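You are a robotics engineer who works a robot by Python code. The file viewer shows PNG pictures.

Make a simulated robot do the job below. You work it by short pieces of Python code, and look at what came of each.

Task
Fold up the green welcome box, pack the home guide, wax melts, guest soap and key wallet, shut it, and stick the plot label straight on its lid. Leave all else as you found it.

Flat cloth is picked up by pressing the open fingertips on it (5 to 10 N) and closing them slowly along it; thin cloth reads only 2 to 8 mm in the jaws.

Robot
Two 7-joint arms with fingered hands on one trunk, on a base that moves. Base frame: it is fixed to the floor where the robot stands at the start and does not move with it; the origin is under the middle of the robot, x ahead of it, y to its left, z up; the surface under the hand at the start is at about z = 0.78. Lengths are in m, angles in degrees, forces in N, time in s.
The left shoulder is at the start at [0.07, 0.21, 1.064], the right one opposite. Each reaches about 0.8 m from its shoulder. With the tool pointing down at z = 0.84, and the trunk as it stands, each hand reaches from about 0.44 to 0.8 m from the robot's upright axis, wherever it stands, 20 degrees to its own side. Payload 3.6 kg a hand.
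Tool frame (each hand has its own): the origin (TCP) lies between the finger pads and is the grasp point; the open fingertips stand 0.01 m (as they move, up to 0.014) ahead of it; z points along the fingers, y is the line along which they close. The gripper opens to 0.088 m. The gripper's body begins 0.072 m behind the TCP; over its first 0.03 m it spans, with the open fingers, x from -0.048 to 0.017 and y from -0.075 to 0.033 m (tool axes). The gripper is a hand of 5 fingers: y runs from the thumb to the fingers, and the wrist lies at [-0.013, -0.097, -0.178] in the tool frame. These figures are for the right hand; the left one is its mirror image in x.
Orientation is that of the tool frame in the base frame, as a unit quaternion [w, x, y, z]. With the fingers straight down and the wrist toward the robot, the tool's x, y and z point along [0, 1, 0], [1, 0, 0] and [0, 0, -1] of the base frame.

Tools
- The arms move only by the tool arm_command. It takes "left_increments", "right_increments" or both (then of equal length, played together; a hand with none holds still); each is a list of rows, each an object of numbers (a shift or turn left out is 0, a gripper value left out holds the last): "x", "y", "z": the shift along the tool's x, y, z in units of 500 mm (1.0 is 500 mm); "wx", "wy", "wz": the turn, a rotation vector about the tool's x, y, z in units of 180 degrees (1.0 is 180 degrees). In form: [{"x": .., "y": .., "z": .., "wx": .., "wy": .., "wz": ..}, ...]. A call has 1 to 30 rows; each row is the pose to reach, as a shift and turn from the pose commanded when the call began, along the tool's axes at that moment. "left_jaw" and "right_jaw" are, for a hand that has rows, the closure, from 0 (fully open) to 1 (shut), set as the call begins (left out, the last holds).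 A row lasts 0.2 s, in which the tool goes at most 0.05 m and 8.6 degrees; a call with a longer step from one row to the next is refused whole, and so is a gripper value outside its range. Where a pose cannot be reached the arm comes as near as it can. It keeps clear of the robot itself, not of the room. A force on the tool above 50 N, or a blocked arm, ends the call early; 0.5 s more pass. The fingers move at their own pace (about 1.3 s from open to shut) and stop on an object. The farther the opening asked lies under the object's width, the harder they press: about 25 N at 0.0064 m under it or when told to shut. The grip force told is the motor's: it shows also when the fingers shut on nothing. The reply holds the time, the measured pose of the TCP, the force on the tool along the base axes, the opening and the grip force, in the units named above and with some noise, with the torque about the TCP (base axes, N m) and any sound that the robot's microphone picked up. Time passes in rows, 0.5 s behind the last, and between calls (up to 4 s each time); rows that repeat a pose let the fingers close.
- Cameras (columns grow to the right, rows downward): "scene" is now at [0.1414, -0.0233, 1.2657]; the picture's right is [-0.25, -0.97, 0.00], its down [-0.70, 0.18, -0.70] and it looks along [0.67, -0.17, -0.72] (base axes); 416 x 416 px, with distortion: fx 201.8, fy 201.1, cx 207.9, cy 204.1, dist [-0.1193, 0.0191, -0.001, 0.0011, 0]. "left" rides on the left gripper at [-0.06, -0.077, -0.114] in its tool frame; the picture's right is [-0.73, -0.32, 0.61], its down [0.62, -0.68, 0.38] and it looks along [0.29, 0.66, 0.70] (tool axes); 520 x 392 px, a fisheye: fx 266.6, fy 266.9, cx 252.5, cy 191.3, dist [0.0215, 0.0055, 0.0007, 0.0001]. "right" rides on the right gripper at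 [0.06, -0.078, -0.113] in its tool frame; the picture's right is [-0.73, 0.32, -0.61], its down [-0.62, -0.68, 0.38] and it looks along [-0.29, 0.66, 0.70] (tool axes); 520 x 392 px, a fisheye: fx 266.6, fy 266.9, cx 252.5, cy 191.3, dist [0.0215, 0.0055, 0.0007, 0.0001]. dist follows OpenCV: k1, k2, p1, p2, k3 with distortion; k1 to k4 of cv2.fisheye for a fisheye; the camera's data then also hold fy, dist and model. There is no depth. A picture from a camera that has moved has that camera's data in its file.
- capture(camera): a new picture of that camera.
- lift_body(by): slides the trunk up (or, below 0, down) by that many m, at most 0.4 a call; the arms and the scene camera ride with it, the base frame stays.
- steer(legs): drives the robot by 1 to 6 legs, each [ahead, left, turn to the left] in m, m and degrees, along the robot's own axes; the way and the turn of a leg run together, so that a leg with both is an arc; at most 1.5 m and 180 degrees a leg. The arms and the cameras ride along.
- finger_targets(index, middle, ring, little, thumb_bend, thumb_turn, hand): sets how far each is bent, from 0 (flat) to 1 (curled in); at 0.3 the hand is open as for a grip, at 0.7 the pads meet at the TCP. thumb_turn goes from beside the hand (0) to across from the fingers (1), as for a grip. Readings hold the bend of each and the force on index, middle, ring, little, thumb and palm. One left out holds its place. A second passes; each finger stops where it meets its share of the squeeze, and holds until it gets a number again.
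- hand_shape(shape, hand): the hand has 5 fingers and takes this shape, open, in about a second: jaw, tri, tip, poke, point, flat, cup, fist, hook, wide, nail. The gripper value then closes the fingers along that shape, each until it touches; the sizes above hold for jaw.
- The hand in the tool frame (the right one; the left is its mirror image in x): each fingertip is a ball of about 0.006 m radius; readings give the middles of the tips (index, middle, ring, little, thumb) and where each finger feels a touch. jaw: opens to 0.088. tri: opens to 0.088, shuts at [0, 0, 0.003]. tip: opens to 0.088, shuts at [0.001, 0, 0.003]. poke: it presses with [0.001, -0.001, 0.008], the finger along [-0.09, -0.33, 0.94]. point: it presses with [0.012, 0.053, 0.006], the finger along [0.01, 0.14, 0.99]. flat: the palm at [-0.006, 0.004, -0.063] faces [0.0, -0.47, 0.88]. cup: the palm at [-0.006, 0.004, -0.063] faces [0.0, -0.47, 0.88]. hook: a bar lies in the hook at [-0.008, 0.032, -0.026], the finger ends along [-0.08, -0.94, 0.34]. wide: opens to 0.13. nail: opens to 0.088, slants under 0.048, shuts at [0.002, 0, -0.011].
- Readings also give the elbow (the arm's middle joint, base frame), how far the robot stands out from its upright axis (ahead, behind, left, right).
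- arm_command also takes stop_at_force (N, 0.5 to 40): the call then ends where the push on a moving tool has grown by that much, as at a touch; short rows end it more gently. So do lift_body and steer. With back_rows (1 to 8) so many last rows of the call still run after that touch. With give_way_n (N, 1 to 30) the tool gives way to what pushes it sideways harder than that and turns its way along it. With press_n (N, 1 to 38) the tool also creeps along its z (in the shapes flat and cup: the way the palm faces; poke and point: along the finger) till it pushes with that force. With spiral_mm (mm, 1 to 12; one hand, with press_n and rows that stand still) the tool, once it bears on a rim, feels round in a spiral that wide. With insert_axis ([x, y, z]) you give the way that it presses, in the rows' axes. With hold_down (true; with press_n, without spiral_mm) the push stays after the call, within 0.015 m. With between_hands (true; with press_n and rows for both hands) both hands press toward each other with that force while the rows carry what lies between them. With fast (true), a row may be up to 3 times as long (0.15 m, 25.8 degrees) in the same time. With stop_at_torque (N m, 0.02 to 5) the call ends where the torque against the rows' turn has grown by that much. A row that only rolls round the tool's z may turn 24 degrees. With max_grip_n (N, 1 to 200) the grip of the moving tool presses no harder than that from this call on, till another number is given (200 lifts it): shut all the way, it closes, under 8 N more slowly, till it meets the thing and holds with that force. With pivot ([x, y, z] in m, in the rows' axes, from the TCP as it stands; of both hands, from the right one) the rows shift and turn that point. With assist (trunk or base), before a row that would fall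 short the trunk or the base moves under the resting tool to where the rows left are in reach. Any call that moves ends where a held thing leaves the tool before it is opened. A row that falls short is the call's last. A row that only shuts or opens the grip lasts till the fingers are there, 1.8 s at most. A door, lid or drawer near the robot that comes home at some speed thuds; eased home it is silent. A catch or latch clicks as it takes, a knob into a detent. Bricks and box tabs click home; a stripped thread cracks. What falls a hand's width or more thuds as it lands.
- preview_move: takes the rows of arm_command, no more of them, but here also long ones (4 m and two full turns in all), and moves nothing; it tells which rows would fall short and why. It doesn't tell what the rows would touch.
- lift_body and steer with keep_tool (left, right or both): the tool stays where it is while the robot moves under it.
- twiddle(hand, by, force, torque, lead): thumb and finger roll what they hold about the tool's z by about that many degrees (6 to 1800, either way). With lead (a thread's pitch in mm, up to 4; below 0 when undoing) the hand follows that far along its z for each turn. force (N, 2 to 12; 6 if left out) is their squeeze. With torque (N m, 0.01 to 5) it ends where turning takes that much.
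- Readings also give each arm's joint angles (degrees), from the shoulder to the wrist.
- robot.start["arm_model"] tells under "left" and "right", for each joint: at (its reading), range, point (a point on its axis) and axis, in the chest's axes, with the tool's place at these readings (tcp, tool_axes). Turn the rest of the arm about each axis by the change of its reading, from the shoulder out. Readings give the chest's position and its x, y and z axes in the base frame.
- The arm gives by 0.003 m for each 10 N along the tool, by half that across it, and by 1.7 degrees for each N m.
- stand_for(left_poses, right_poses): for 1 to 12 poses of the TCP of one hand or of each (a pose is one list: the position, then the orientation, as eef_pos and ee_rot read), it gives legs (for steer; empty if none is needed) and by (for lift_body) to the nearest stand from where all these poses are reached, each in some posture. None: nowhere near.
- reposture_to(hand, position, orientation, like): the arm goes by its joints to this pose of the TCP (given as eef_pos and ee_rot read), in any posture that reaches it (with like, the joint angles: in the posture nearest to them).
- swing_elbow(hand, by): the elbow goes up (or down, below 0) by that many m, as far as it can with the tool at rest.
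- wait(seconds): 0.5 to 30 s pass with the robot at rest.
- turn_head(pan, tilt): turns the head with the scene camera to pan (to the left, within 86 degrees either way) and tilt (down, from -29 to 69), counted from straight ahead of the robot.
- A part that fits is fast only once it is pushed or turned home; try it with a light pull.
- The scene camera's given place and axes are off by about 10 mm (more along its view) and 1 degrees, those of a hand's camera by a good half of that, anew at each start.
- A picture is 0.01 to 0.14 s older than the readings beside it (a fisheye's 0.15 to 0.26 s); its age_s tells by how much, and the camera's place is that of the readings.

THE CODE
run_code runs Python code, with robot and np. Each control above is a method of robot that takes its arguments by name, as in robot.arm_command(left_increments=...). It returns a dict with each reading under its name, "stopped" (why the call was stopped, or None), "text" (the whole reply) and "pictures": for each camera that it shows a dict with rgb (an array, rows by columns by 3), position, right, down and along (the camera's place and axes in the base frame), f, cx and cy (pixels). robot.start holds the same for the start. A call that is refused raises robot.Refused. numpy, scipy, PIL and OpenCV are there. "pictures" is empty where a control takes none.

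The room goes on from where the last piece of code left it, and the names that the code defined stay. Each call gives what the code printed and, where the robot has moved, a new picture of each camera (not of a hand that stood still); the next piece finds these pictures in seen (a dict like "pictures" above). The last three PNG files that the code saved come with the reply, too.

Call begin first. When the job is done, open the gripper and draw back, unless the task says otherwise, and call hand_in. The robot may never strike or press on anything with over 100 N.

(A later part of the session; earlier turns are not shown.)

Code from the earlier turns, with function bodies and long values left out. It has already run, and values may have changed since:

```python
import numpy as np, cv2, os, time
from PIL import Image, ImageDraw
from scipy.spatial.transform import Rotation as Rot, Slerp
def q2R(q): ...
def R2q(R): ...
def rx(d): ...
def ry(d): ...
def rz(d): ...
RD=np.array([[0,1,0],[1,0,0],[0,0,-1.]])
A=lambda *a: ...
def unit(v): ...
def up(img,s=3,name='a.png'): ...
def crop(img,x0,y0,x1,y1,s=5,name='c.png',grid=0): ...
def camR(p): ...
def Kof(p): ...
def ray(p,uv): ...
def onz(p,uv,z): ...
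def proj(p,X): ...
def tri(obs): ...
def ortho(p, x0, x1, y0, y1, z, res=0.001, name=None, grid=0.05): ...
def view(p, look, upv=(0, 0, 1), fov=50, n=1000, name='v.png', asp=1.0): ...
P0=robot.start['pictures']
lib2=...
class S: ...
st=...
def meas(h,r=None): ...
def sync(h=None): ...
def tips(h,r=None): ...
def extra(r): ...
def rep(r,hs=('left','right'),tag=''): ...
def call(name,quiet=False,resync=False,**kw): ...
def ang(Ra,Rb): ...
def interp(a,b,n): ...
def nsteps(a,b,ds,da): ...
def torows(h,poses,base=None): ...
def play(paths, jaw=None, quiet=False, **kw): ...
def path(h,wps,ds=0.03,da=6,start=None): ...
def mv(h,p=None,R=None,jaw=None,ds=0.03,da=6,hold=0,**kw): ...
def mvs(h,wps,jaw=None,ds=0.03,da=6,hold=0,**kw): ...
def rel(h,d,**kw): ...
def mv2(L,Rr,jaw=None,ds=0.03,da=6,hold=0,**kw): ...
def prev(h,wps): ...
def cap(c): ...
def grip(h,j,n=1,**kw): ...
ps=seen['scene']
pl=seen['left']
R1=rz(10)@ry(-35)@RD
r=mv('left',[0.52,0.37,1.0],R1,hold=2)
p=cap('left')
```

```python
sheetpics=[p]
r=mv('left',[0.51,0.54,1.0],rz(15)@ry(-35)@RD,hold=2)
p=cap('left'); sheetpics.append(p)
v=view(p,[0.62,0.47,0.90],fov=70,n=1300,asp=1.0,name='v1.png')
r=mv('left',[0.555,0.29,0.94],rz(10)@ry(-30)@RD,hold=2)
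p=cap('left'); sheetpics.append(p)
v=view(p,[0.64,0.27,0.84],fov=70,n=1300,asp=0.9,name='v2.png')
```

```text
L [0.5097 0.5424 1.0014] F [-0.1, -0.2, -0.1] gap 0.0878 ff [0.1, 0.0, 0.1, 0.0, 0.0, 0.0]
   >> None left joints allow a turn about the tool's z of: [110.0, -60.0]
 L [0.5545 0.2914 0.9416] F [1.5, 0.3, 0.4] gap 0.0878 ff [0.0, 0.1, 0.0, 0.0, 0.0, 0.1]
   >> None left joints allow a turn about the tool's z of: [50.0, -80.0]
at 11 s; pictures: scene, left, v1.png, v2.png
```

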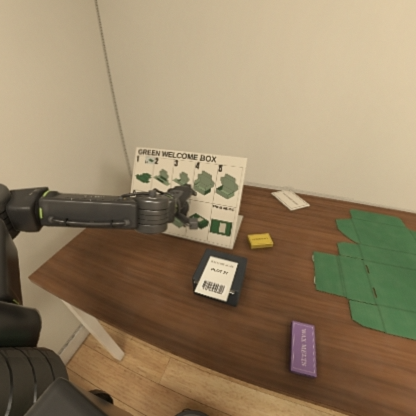

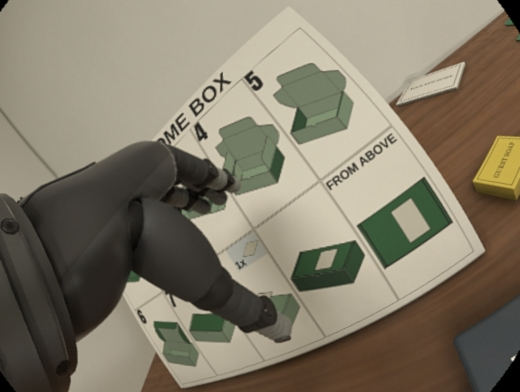

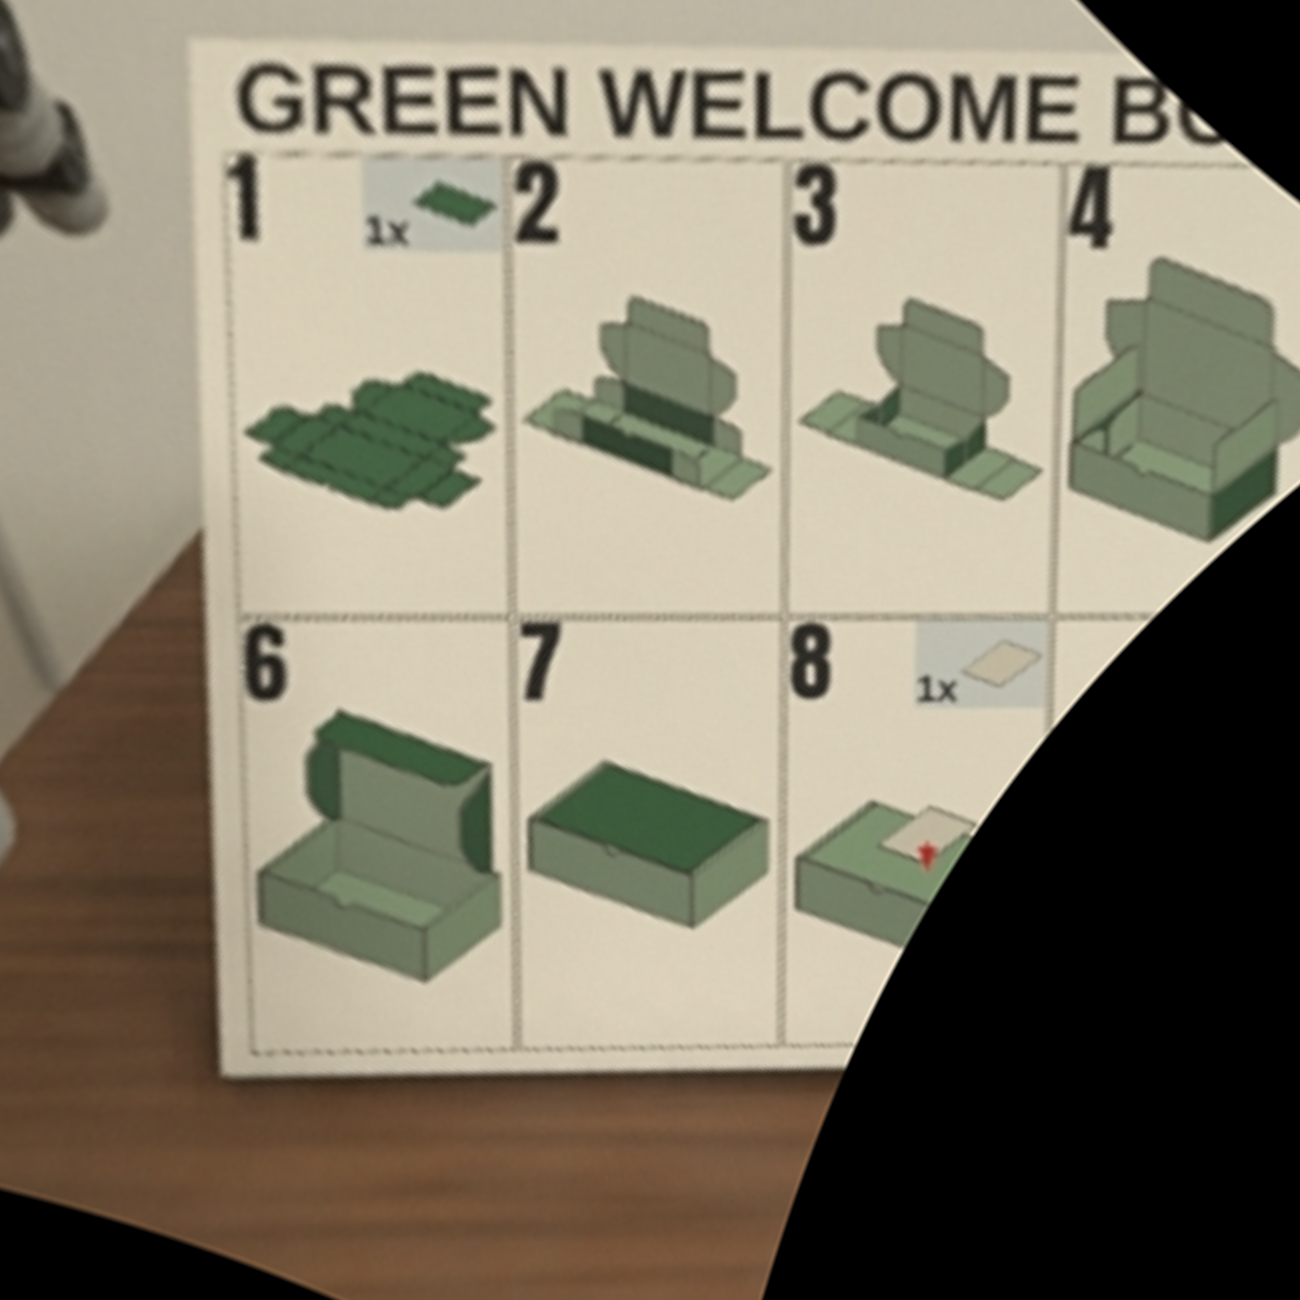

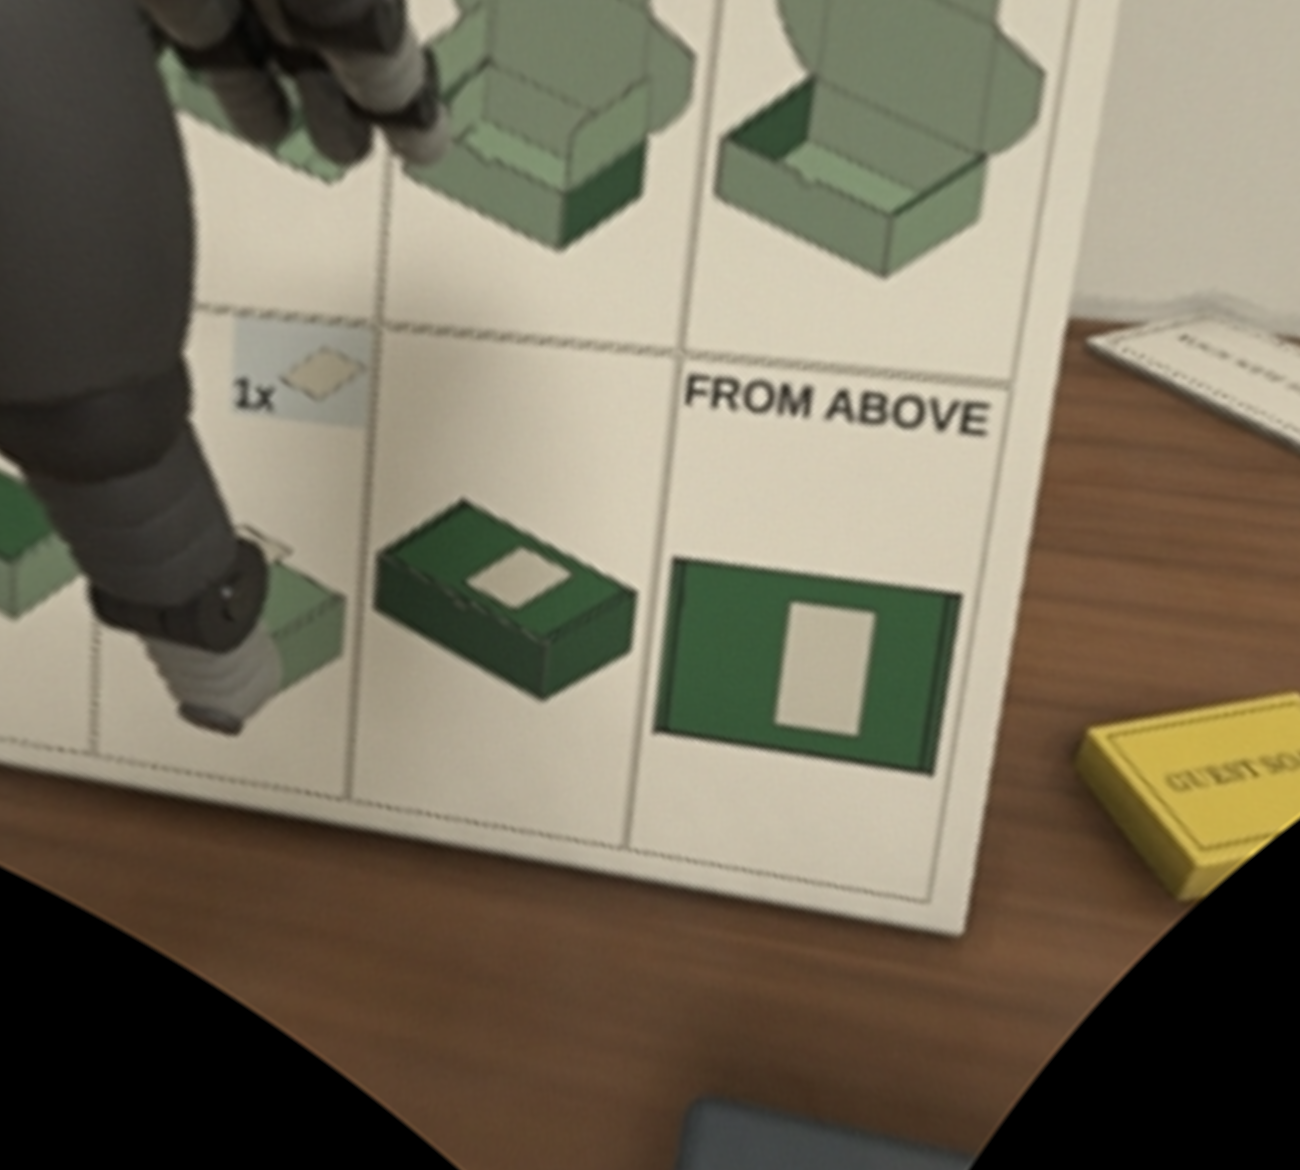

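```python
src=np.float32([[673,558],[962,594],[934,775],[654,731]]); dst=np.float32([[0,0],[1,0],[1,1],[0,1]])
H=cv2.getPerspectiveTransform(src,dst)
print(cv2.perspectiveTransform(np.float32([[[791,601],[875,611],[859,737],[775,723]]]),H))
r=mv('left',[0.46,0.27,0.98],RD@np.eye(3),hold=2)
p1=cap('left')
r=mv('left',[0.47,0.26,0.90],rz(-35)@ry(-10)@RD,hold=2)
p2=cap('left')
v=view(p2,[0.46,0.18,0.80],fov=70,n=1200,asp=0.9,name='v2.png')
v=view(p1,[0.46,0.18,0.80],upv=(1,0,0),fov=60,n=1000,asp=0.9,name='v1.png')
```

```text
[[[0.4335 0.1543]
  [0.7229 0.1495]
  [0.7293 0.8531]
  [0.4324 0.8464]]]
 L [0.4606 0.2714 0.9797] F [0.7, 1.2, -0.2] gap 0.0878 ff [0.0, 0.1, 0.0, 0.0, 0.1, 0.0]
   >> None left joints allow a turn about the tool's z of: [110.0, -60.0]
 L [0.4696 0.2606 0.9004] F [-0.8, -0.8, -0.7] gap 0.0878 ff [0.0, 0.1, 0.0, 0.0, 0.1, 0.0]
   >> None left joints allow a turn about the tool's z of: [110.0, -140.0]
at 16 s; pictures: scene, left, v2.png, v1.png
```

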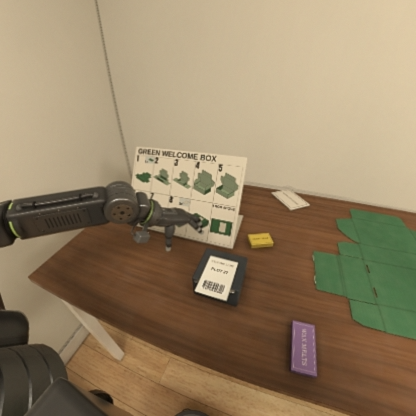

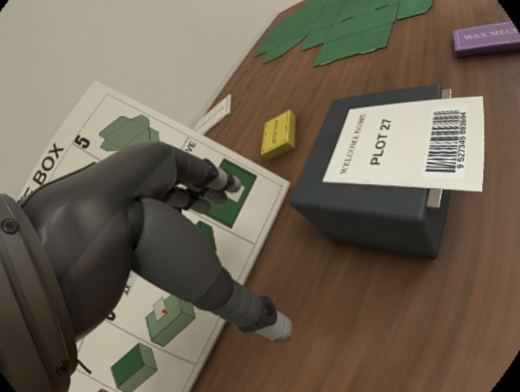

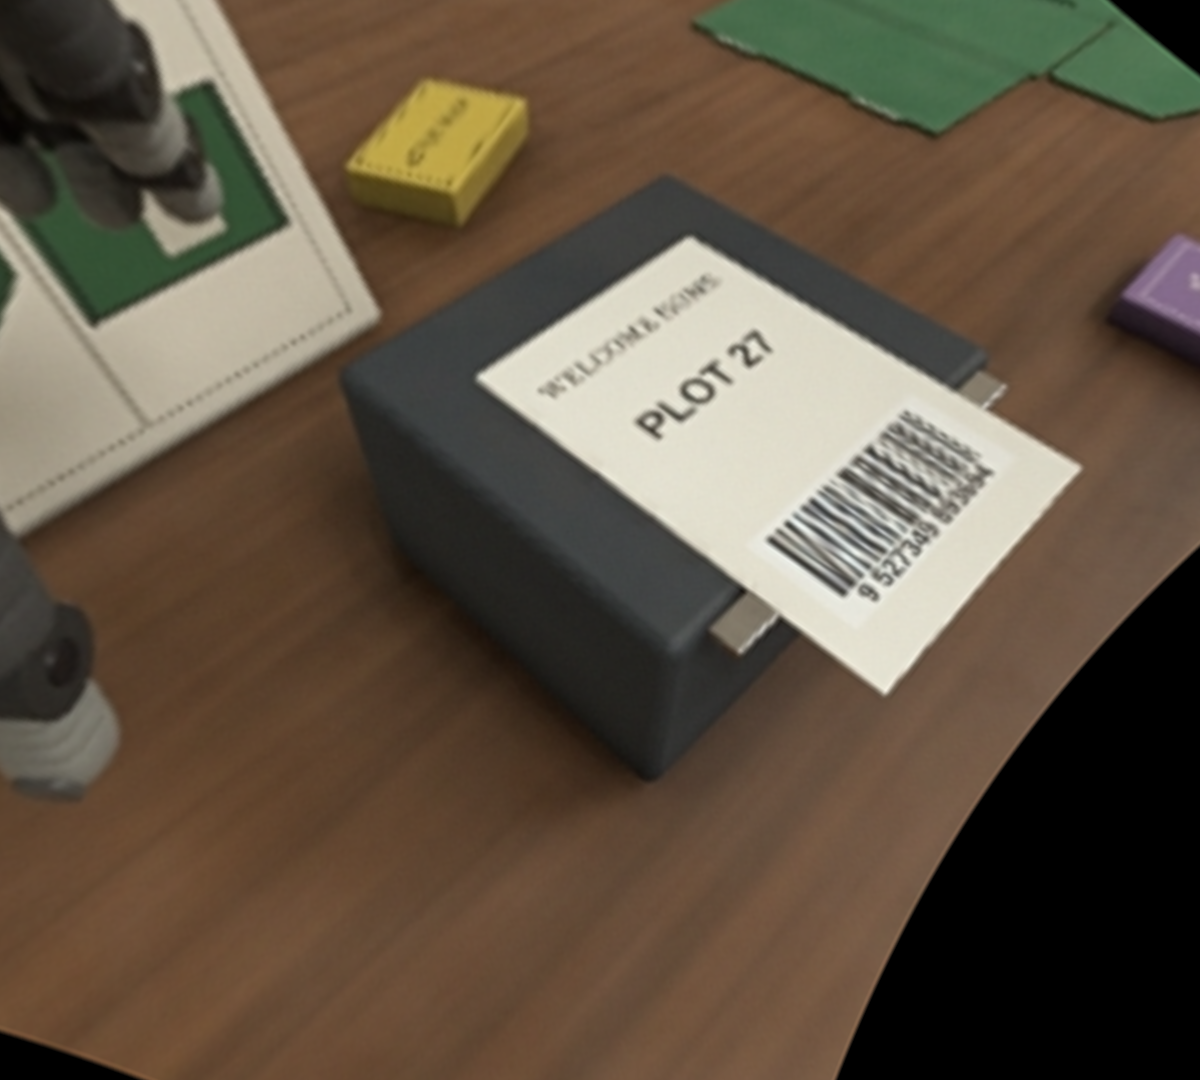

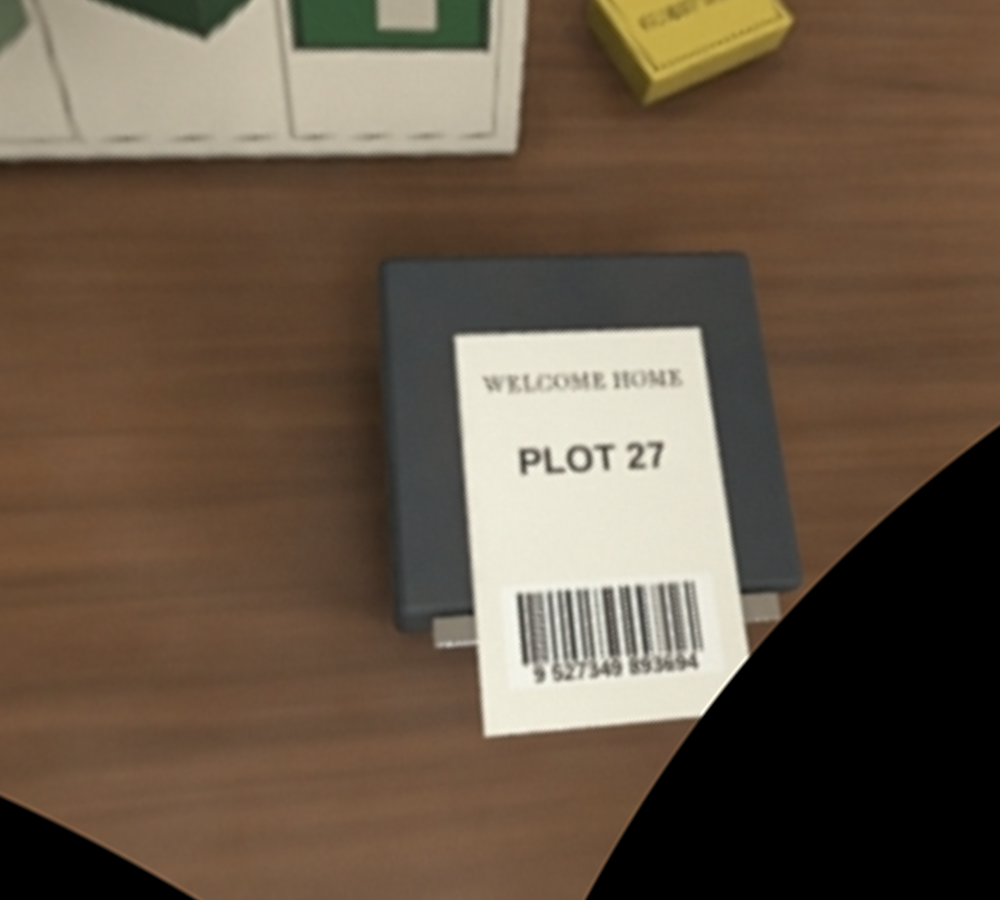

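```python
labelpics=[p1,p2]
r=mv('left',[0.47,0.24,0.98],RD)
r=mv('left',[0.52,0.0,0.93],rz(-20)@RD)
r=call('turn_head',pan=0,tilt=45)
shp={}
for s in ['tri','tip','point','flat','cup','fist','hook','wide','nail','poke']:
    r=call('hand_shape',shape=s,hand='left')
    shp[s]=(r['left_bend'],r['left_fingertips'])
    print(s,r['left_bend'],r['left_finger_gap'],np.array(r['left_fingertips']).round(3).tolist())
```

```text
L [0.4698 0.2409 0.9807] F [-0.3, 0.1, 0.9] gap 0.0878 ff [0.1, 0.0, 0.1, 0.1, 0.1, 0.0]
   >> None left joints allow a turn about the tool's z of: [110.0, -70.0]
 L [0.5195 0.0005 0.9279] F [0.1, 0.3, -0.4] gap 0.0878 ff [0.0, 0.1, 0.1, 0.0, 0.1, 0.1]
   >> None left joints allow a turn about the tool's z of: [110.0, -90.0]
tri [0.31, 0.3, 0.93, 0.93, 0.3, 0.97] 0.0862 [[-0.007, 0.049, 0.002], [0.007, 0.05, 0.003], [0.021, -0.006, -0.044], [0.031, -0.007, -0.048], [-0.001, -0.05, 0.002]]
tip [0.31, 0.9, 0.95, 0.96, 0.33, 0.97] 0.0829 [[-0.0, 0.049, 0.003], [0.007, -0.003, -0.035], [0.021, -0.005, -0.046], [0.031, -0.007, -0.052], [-0.001, -0.05, 0.002]]
point [0.25, 0.96, 0.97, 0.95, 1.0, 0.57] 0.0 [[-0.012, 0.057, -0.002], [0.009, -0.006, -0.043], [0.022, -0.009, -0.049], [0.032, -0.009, -0.05], [-0.017, 0.029, -0.023]]
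flat [0.01, 0.07, 0.09, 0.19, 0.33, 0.18] 0.0 [[-0.009, 0.08, -0.019], [0.01, 0.082, -0.01], [0.027, 0.073, -0.012], [0.048, 0.055, -0.023], [-0.034, 0.047, -0.039]]
cup [0.0, 0.0, 0.0, 0.0, 0.33, 0.15] 0.0594 [[-0.016, 0.083, -0.024], [0.008, 0.092, -0.02], [0.031, 0.082, -0.021], [0.053, 0.064, -0.034], [-0.044, 0.038, -0.029]]
fist [0.98, 0.98, 0.97, 0.96, 0.87, 0.65] 0.0 [[-0.004, -0.006, -0.046], [0.008, -0.006, -0.045], [0.021, -0.008, -0.049], [0.032, -0.008, -0.051], [-0.018, 0.017, -0.016]]
hook [0.59, 0.51, 0.54, 0.62, 0.74, 0.14] 0.0401 [[-0.007, 0.028, -0.014], [0.009, 0.032, -0.008], [0.024, 0.029, -0.01], [0.04, 0.022, -0.023], [-0.04, 0.042, -0.035]]
wide [0.14, 0.17, 0.18, 0.03, 0.01, 0.86] 0.1082 [[-0.005, 0.069, -0.012], [0.009, 0.069, -0.01], [0.023, 0.064, -0.011], [0.039, 0.063, -0.029], [-0.005, -0.067, -0.008]]
nail [0.31, 0.91, 0.93, 0.92, 0.33, 0.97] 0.0776 [[-0.001, 0.05, 0.002], [0.008, -0.002, -0.037], [0.021, -0.005, -0.043], [0.031, -0.007, -0.046], [-0.001, -0.051, 0.0]]
poke [0.66, 0.91, 0.93, 0.92, 1.0, 0.92] 0.0 [[-0.001, 0.006, 0.004], [0.008, -0.003, -0.037], [0.021, -0.006, -0.044], [0.034, -0.007, -0.047], [-0.01, 0.001, -0.032]]
at 34 s; pictures: scene, left
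```

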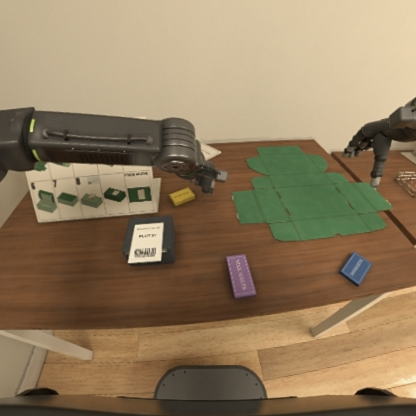

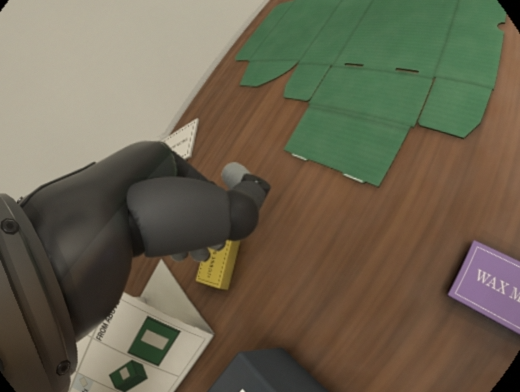

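```python
r=mv('left',[0.54,0.0,0.82],rz(-20)@RD,hold=2)
print(r['left_fingertips'],r['left_bend'])
r=mv('left',[0.54,0.0,0.74],ds=0.003,stop_at_force=3)
print(r['text'])
print(tips('left'))
ptouch=cap('left')
r=rel('left',[0,0,0.05])
```

```text
L [0.5408 0.0006 0.8187] F [-1.1, 0.0, -0.2] gap 0.0 ff [0.0, 0.0, 0.1, 0.1, 0.0, 0.1]
   >> None left joints allow a turn about the tool's z of: [30.0, -100.0]
[[-0.0021, 0.0003, 0.0018], [0.0073, -0.0028, -0.0395], [0.0205, -0.0062, -0.0458], [0.0314, -0.0068, -0.0516], [-0.0051, -0.0027, -0.0341]] [0.71, 0.93, 0.95, 0.96, 1.0, 1.0]
 L [0.5401 0.0004 0.7883] F [-0.3, -0.4, 0.0] gap 0.0 ff [0.1, 0.1, 0.0, 0.0, 0.0, 0.0]
   >> stopped in row 13 (left hand): the force on the tool changed by as much as was asked; the commanded pose now lies on the row's line, as far along as the tool got left joints allow a turn about the tool's z of: [30.0, -100.0] | stopped in row 13 (left hand): the force on the tool changed by as much as was asked; the commanded pose now lies on the row's line, as far along as the tool got
clock: 39.2
left_eef_pos: [0.5401, 0.0004, 0.7883]
left_ee_rot: [-0.001, 0.819, 0.573, 0.001]
left_ft_force: [-0.3, -0.4, 0.0]
left_wrist_torque: [-0.02, 0.03, 0.01]
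left_finger_gap: 0.0
left_grip_force: 0.0
left_shape: poke
left_bend: [0.71, 0.93, 0.95, 0.96, 1.0, 1.0]
left_finger forces: [0.1, 0.1, 0.0, 0.0, 0.0, 0.0]
left_fingertips: [[-0.0021, 0.0003, 0.0018], [0.0073, -0.0028, -0.0395], [0.0205, -0.0062, -0.0458], [0.0314, -0.0068, -0.0516], [-0.0051, -0.0027, -0.0341]]
left_joint angles: [96.4, 21.9, -116.1, 101.0, 50.9, -51.4, 79.4]
left_elbow: [0.3646, 0.3005, 1.0864]
right_eef_pos: [0.4528, -0.301, 1.0545]
right_ee_rot: [-0.001, 0.707, 0.707, 0.0]
right_ft_force: [0.1, -1.0, -0.2]
right_wrist_torque: [-0.02, -0.01, 0.0]
right_finger_gap: 0.0876
right_grip_force: 0.1
right_shape: jaw
right_bend: [0.3, 0.3, 0.3, 0.3, 0.3, 0.97]
right_finger forces: [0.0, 0.0, 0.0, 0.0, 0.0, 0.1]
right_fingertips: [[0.005, 0.0495, 0.0013], [-0.0096, 0.0506, 0.0037], [-0.0235, 0.0503, -0.0002], [-0.0363, 0.0471, -0.0163], [-0.0002, -0.0501, 0.0012]]
right_joint angles: [138.5, 74.9, -110.1, 121.5, 87.8, -80.7, 46.3]
right_elbow: [0.1456, -0.4962, 1.1405]
left joints allow a turn about the tool's z of: [30.0, -100.0]
trunk travel left (down, up): [-0.603, 0.337]
robot x, y, heading: [0.0003, 0.0013, 0.1]
stands out: [0.58, 0.267, 0.368, 0.57]
chest position: [0.0035, -0.0008, 1.0669]
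chest axes: [[1.0, 0.0, -0.0027], [0.0, 1.0, 0.0011], [0.0027, -0.0011, 1.0]]
head pan, tilt: [0.0, 45.1]
stopped in row 13 (left hand): the force on the tool changed by as much as was asked; the commanded pose now lies on the row's line, as far along as the tool got
[[ 0.5397 -0.0017  0.7865]
 [ 0.54    0.0081  0.8278]
 [ 0.5413  0.0217  0.8342]
 [ 0.5444  0.0321  0.84  ]
 [ 0.5358 -0.0036  0.8224]]
 L [0.5384 0.0015 0.8387] F [0.0, -0.3, 0.5] gap 0.0 ff [0.1, 0.1, 0.0, 0.0, 0.1, 0.1]
   >> None left joints allow a turn about the tool's z of: [110.0, -100.0]
at 40 s; pictures: scene, left
```

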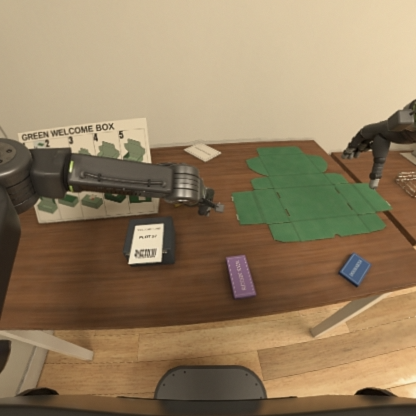

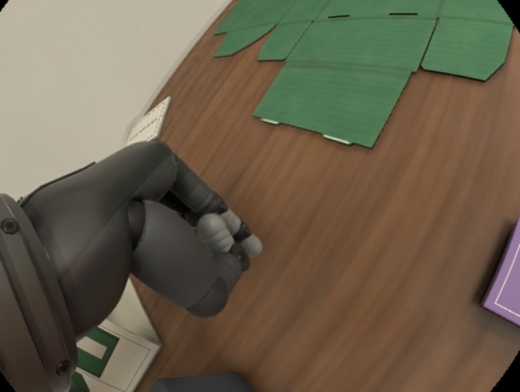

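```python
r=mv('left',[0.54,0.0,0.792],hold=3,quiet=True)
for z in [0.790,0.788,0.786,0.784]:
    r=mv('left',[0.54,0.0,z],hold=4,quiet=True)
    print(z,r['left_eef_pos'],r['left_ft_force'],r['left_finger forces'],tips('left')[0],extra(r))
    if r['left_ft_force'][2]>6: break
ptouch=cap('left')
r=rel('left',[0,0,0.06])
```

```text
0.79 [0.5385, 0.0022, 0.7907] [-1.1, -0.7, -0.2] [0.0, 0.0, 0.1, 0.0, 0.1, 0.0] [0.5364 0.0006 0.7887] left joints allow a turn about the tool's z of: [30.0, -100.0]
0.788 [0.5381, 0.0001, 0.7884] [1.1, 0.8, 0.0] [0.3, 0.0, 0.0, 0.0, 0.0, 0.0] [ 0.536  -0.0015  0.7864] left joints allow a turn about the tool's z of: [30.0, -100.0]
0.786 [0.5378, 0.0001, 0.7885] [-1.9, 0.8, 3.4] [3.2, 0.0, 0.0, 0.0, 0.1, 0.0] [ 0.5371 -0.0013  0.7863] left joints allow a turn about the tool's z of: [30.0, -100.0]
0.784 [0.5384, 0.0001, 0.7881] [-2.4, 1.7, 8.6] [8.1, 0.0, 0.0, 0.0, 0.0, 0.0] [ 0.537  -0.0015  0.7865] left joints allow a turn about the tool's z of: [30.0, -100.0]
 L [0.5419 0.0003 0.8444] F [0.1, -0.5, 0.6] gap 0.0 ff [0.1, 0.0, 0.0, 0.0, 0.0, 0.0]
   >> None left joints allow a turn about the tool's z of: [110.0, -100.0]
at 47 s; pictures: scene, left
```

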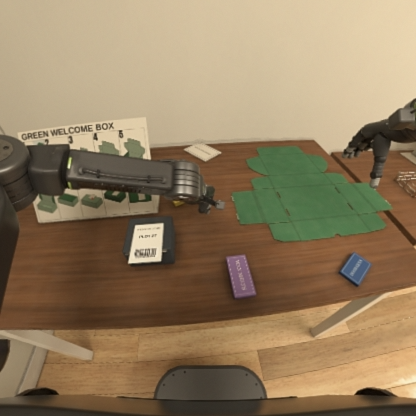

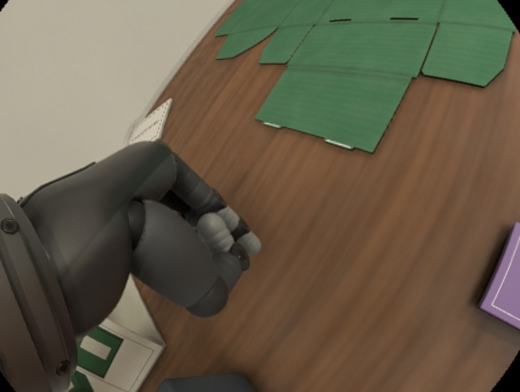

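```python
TZ=0.7803
r=mv('left',[0.50,0.10,0.98],RD)
r=call('turn_head',pan=-45,tilt=60); pa=r['pictures']['scene'] if r.get('pictures') else cap('scene')
up(pa['rgb'],2.5,'a.png')
r=call('turn_head',pan=-80,tilt=50); pb=r['pictures']['scene'] if r.get('pictures') else cap('scene')
up(pb['rgb'],2.5,'b.png')
r=call('turn_head',pan=-20,tilt=50)
print(onz(P0['scene'],(291,308),0))
```

```text
L [0.5003 0.1011 0.9806] F [-0.8, 0.4, 0.5] gap 0.0 ff [0.1, 0.1, 0.0, 0.0, 0.0, 0.0]
   >> None left joints allow a turn about the tool's z of: [120.0, -80.0]
[ 0.357  -0.5955  0.    ]
at 54 s; pictures: scene, left, a.png, b.png
```

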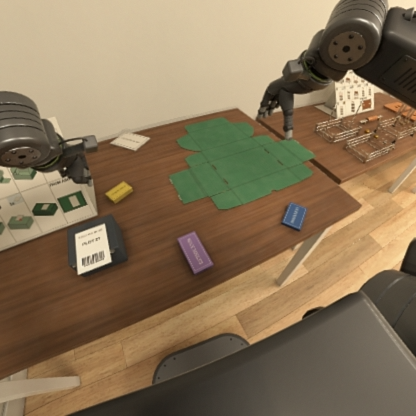

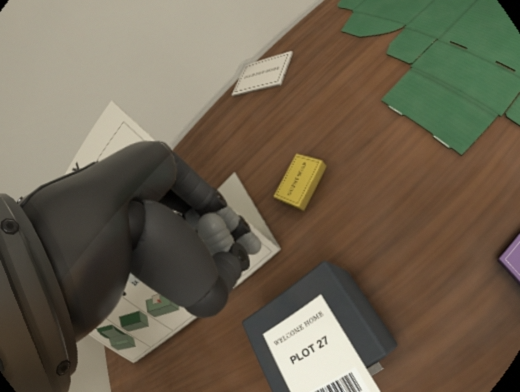

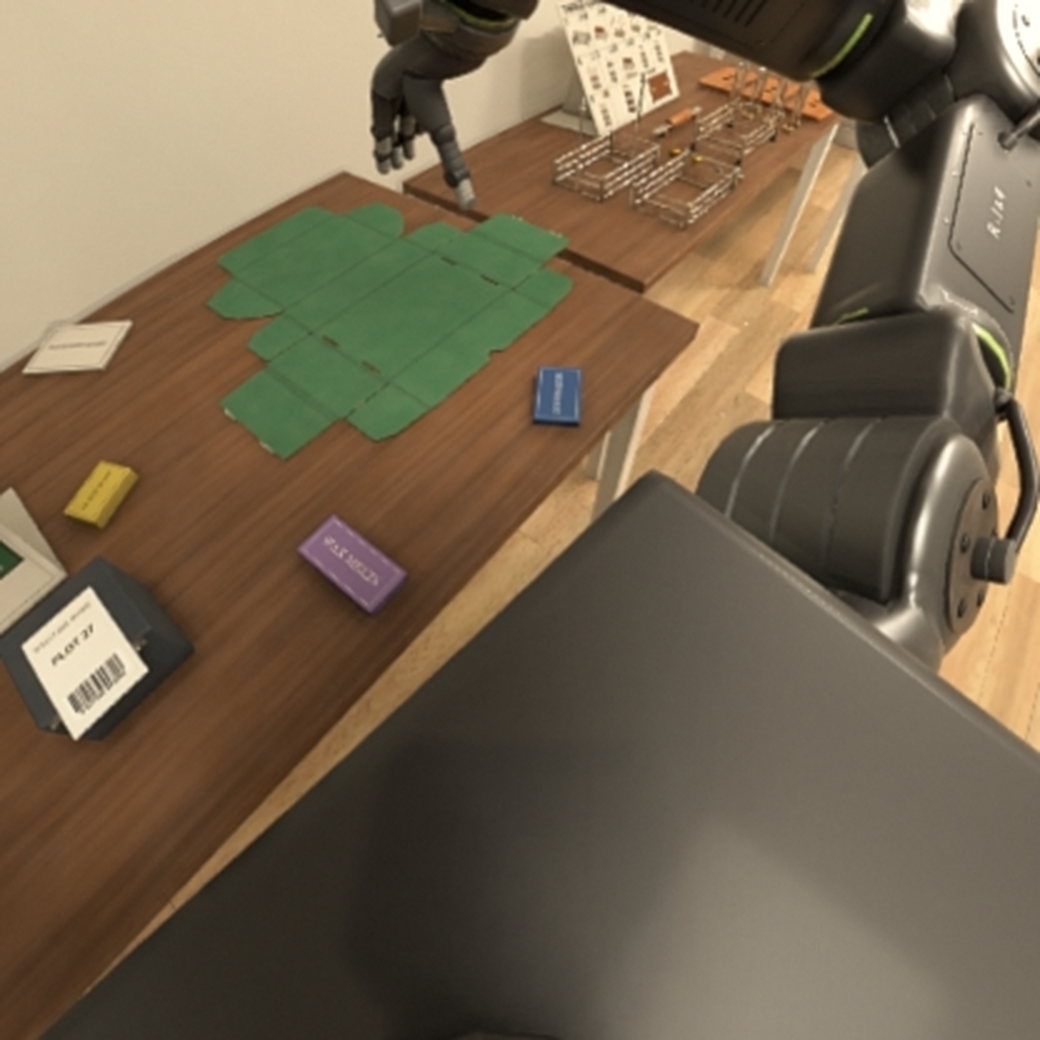

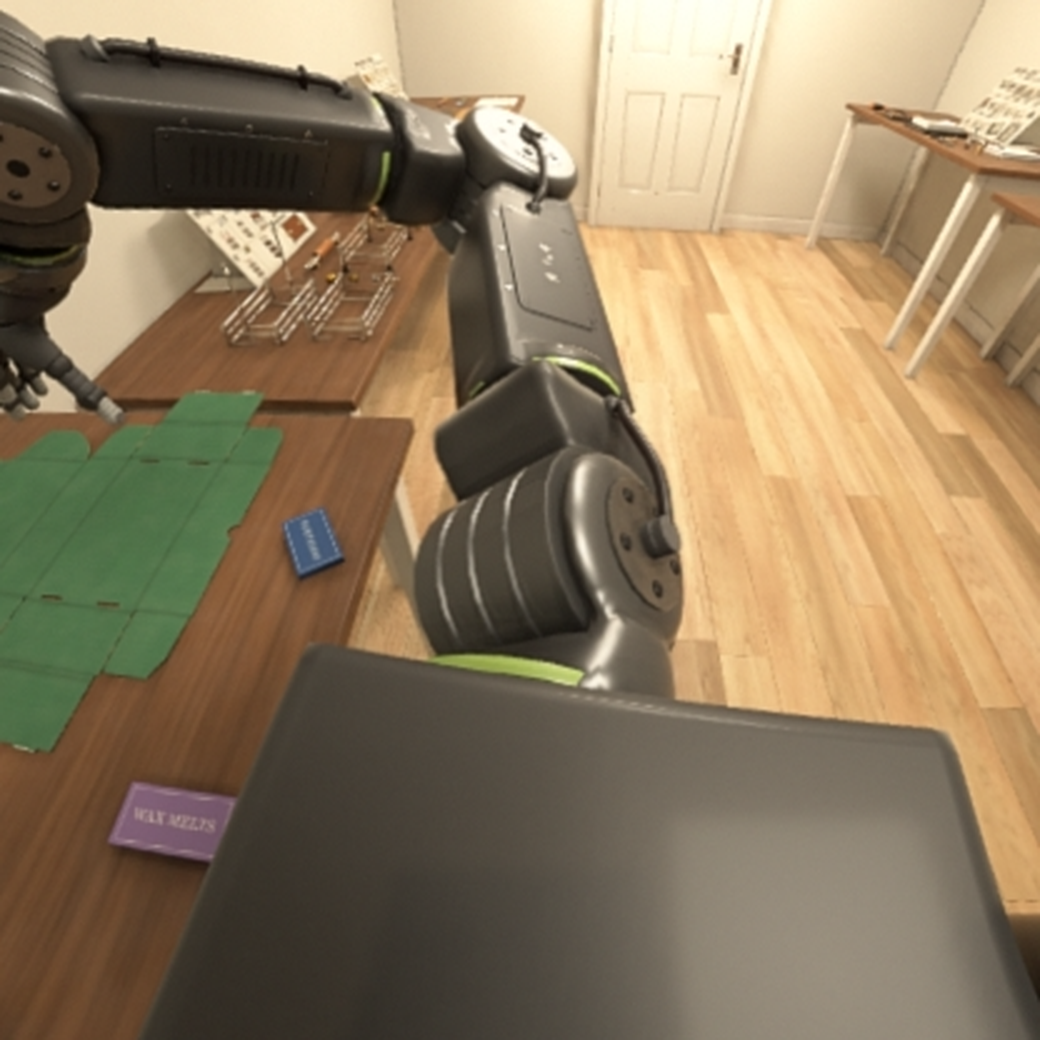

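```python
r=mv('right',[0.50,-0.20,1.02],RD)
r=call('hand_shape',shape='jaw',hand='left')
r=call('steer',legs=[[0.0,-0.40,0],[0.03,0,5.5]],resync=True)
print(r['robot x, y, heading'],r['stands out']); rep(r)
r=call('turn_head',pan=0,tilt=48)
```

```text
R [ 0.4993 -0.1984  1.0198] F [-0.7, 0.4, 0.7] gap 0.088 ff [0.1, 0.0, 0.0, 0.0, 0.0, 0.0]
   >> None right joints allow a turn about the tool's z of: [70.0, -100.0]
[0.0301, -0.405, 5.4] [0.563, 0.267, 0.451, 0.518]
 L [ 0.5169 -0.2513  0.9819] F [-0.1, 0.4, -0.5] gap 0.0826 ff [0.1, 0.2, 0.0, 0.0, 0.1, 0.0]
 R [ 0.5466 -0.5497  1.021 ] F [0.3, 0.3, 0.5] gap 0.088 ff [0.0, 0.0, 0.1, 0.1, 0.0, 0.0]
at 62 s; pictures: scene, right, left
```

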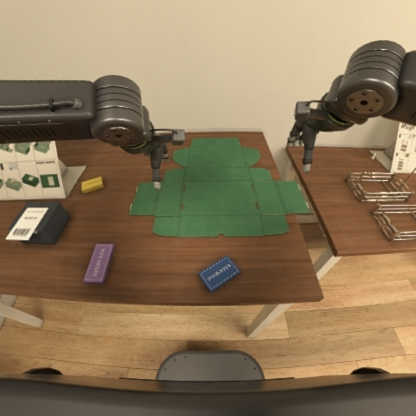

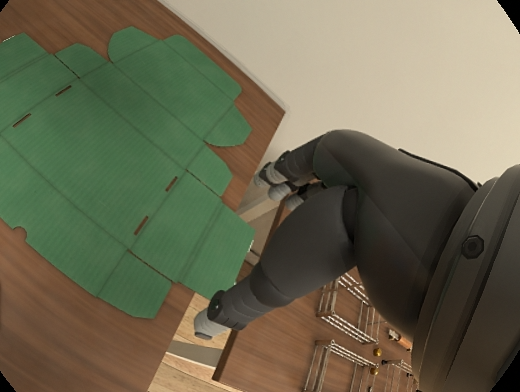

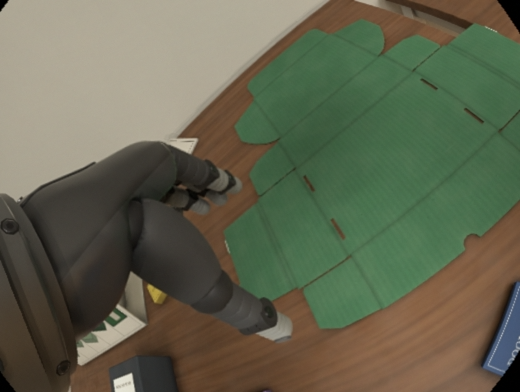

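```python
YAW=5.5
RB=rz(YAW)
cal={'left':[],'right':[],'scene':[]}
def shot(c):
    p=cap(c); cal[c].append(p); return p
LP=[([0.55,-0.22,0.98],rz(-10)@RD),([0.60,-0.22,0.90],rz(-30)@RD),([0.66,-0.25,0.96],rz(-60)@RD),([0.55,-0.30,0.93],rz(15)@ry(15)@RD),([0.62,-0.15,0.90],rz(-50)@ry(-15)@RD),([0.52,-0.20,1.05],rz(5)@RD)]
RP=[([0.58,-0.55,0.98],rz(20)@RD),([0.63,-0.55,0.90],rz(40)@RD),([0.68,-0.52,0.96],rz(70)@RD),([0.57,-0.50,0.93],rz(-5)@ry(15)@RD),([0.64,-0.60,0.90],rz(60)@ry(-15)@RD),([0.55,-0.60,1.05],rz(5)@RD)]
for L,R_ in zip(LP,RP):
    r=mv2(L,R_,hold=3,quiet=True)
    shot('left'); shot('right')
for pan,tilt in [(0,48),(20,40),(-20,55),(10,62),(-10,30),(0,48)]:
    call('turn_head',pan=pan,tilt=tilt); call('wait',seconds=0.5); shot('scene')
ims=[ortho(p,0.35,1.05,-0.72,-0.02,TZ+0.002,0.002) for c in cal for p in cal[c]]
Image.fromarray(np.vstack([np.hstack(ims[i*6:i*6+6]) for i in range(3)])).save('a.png')
```

```text
at 87 s; pictures: scene, right, left
```

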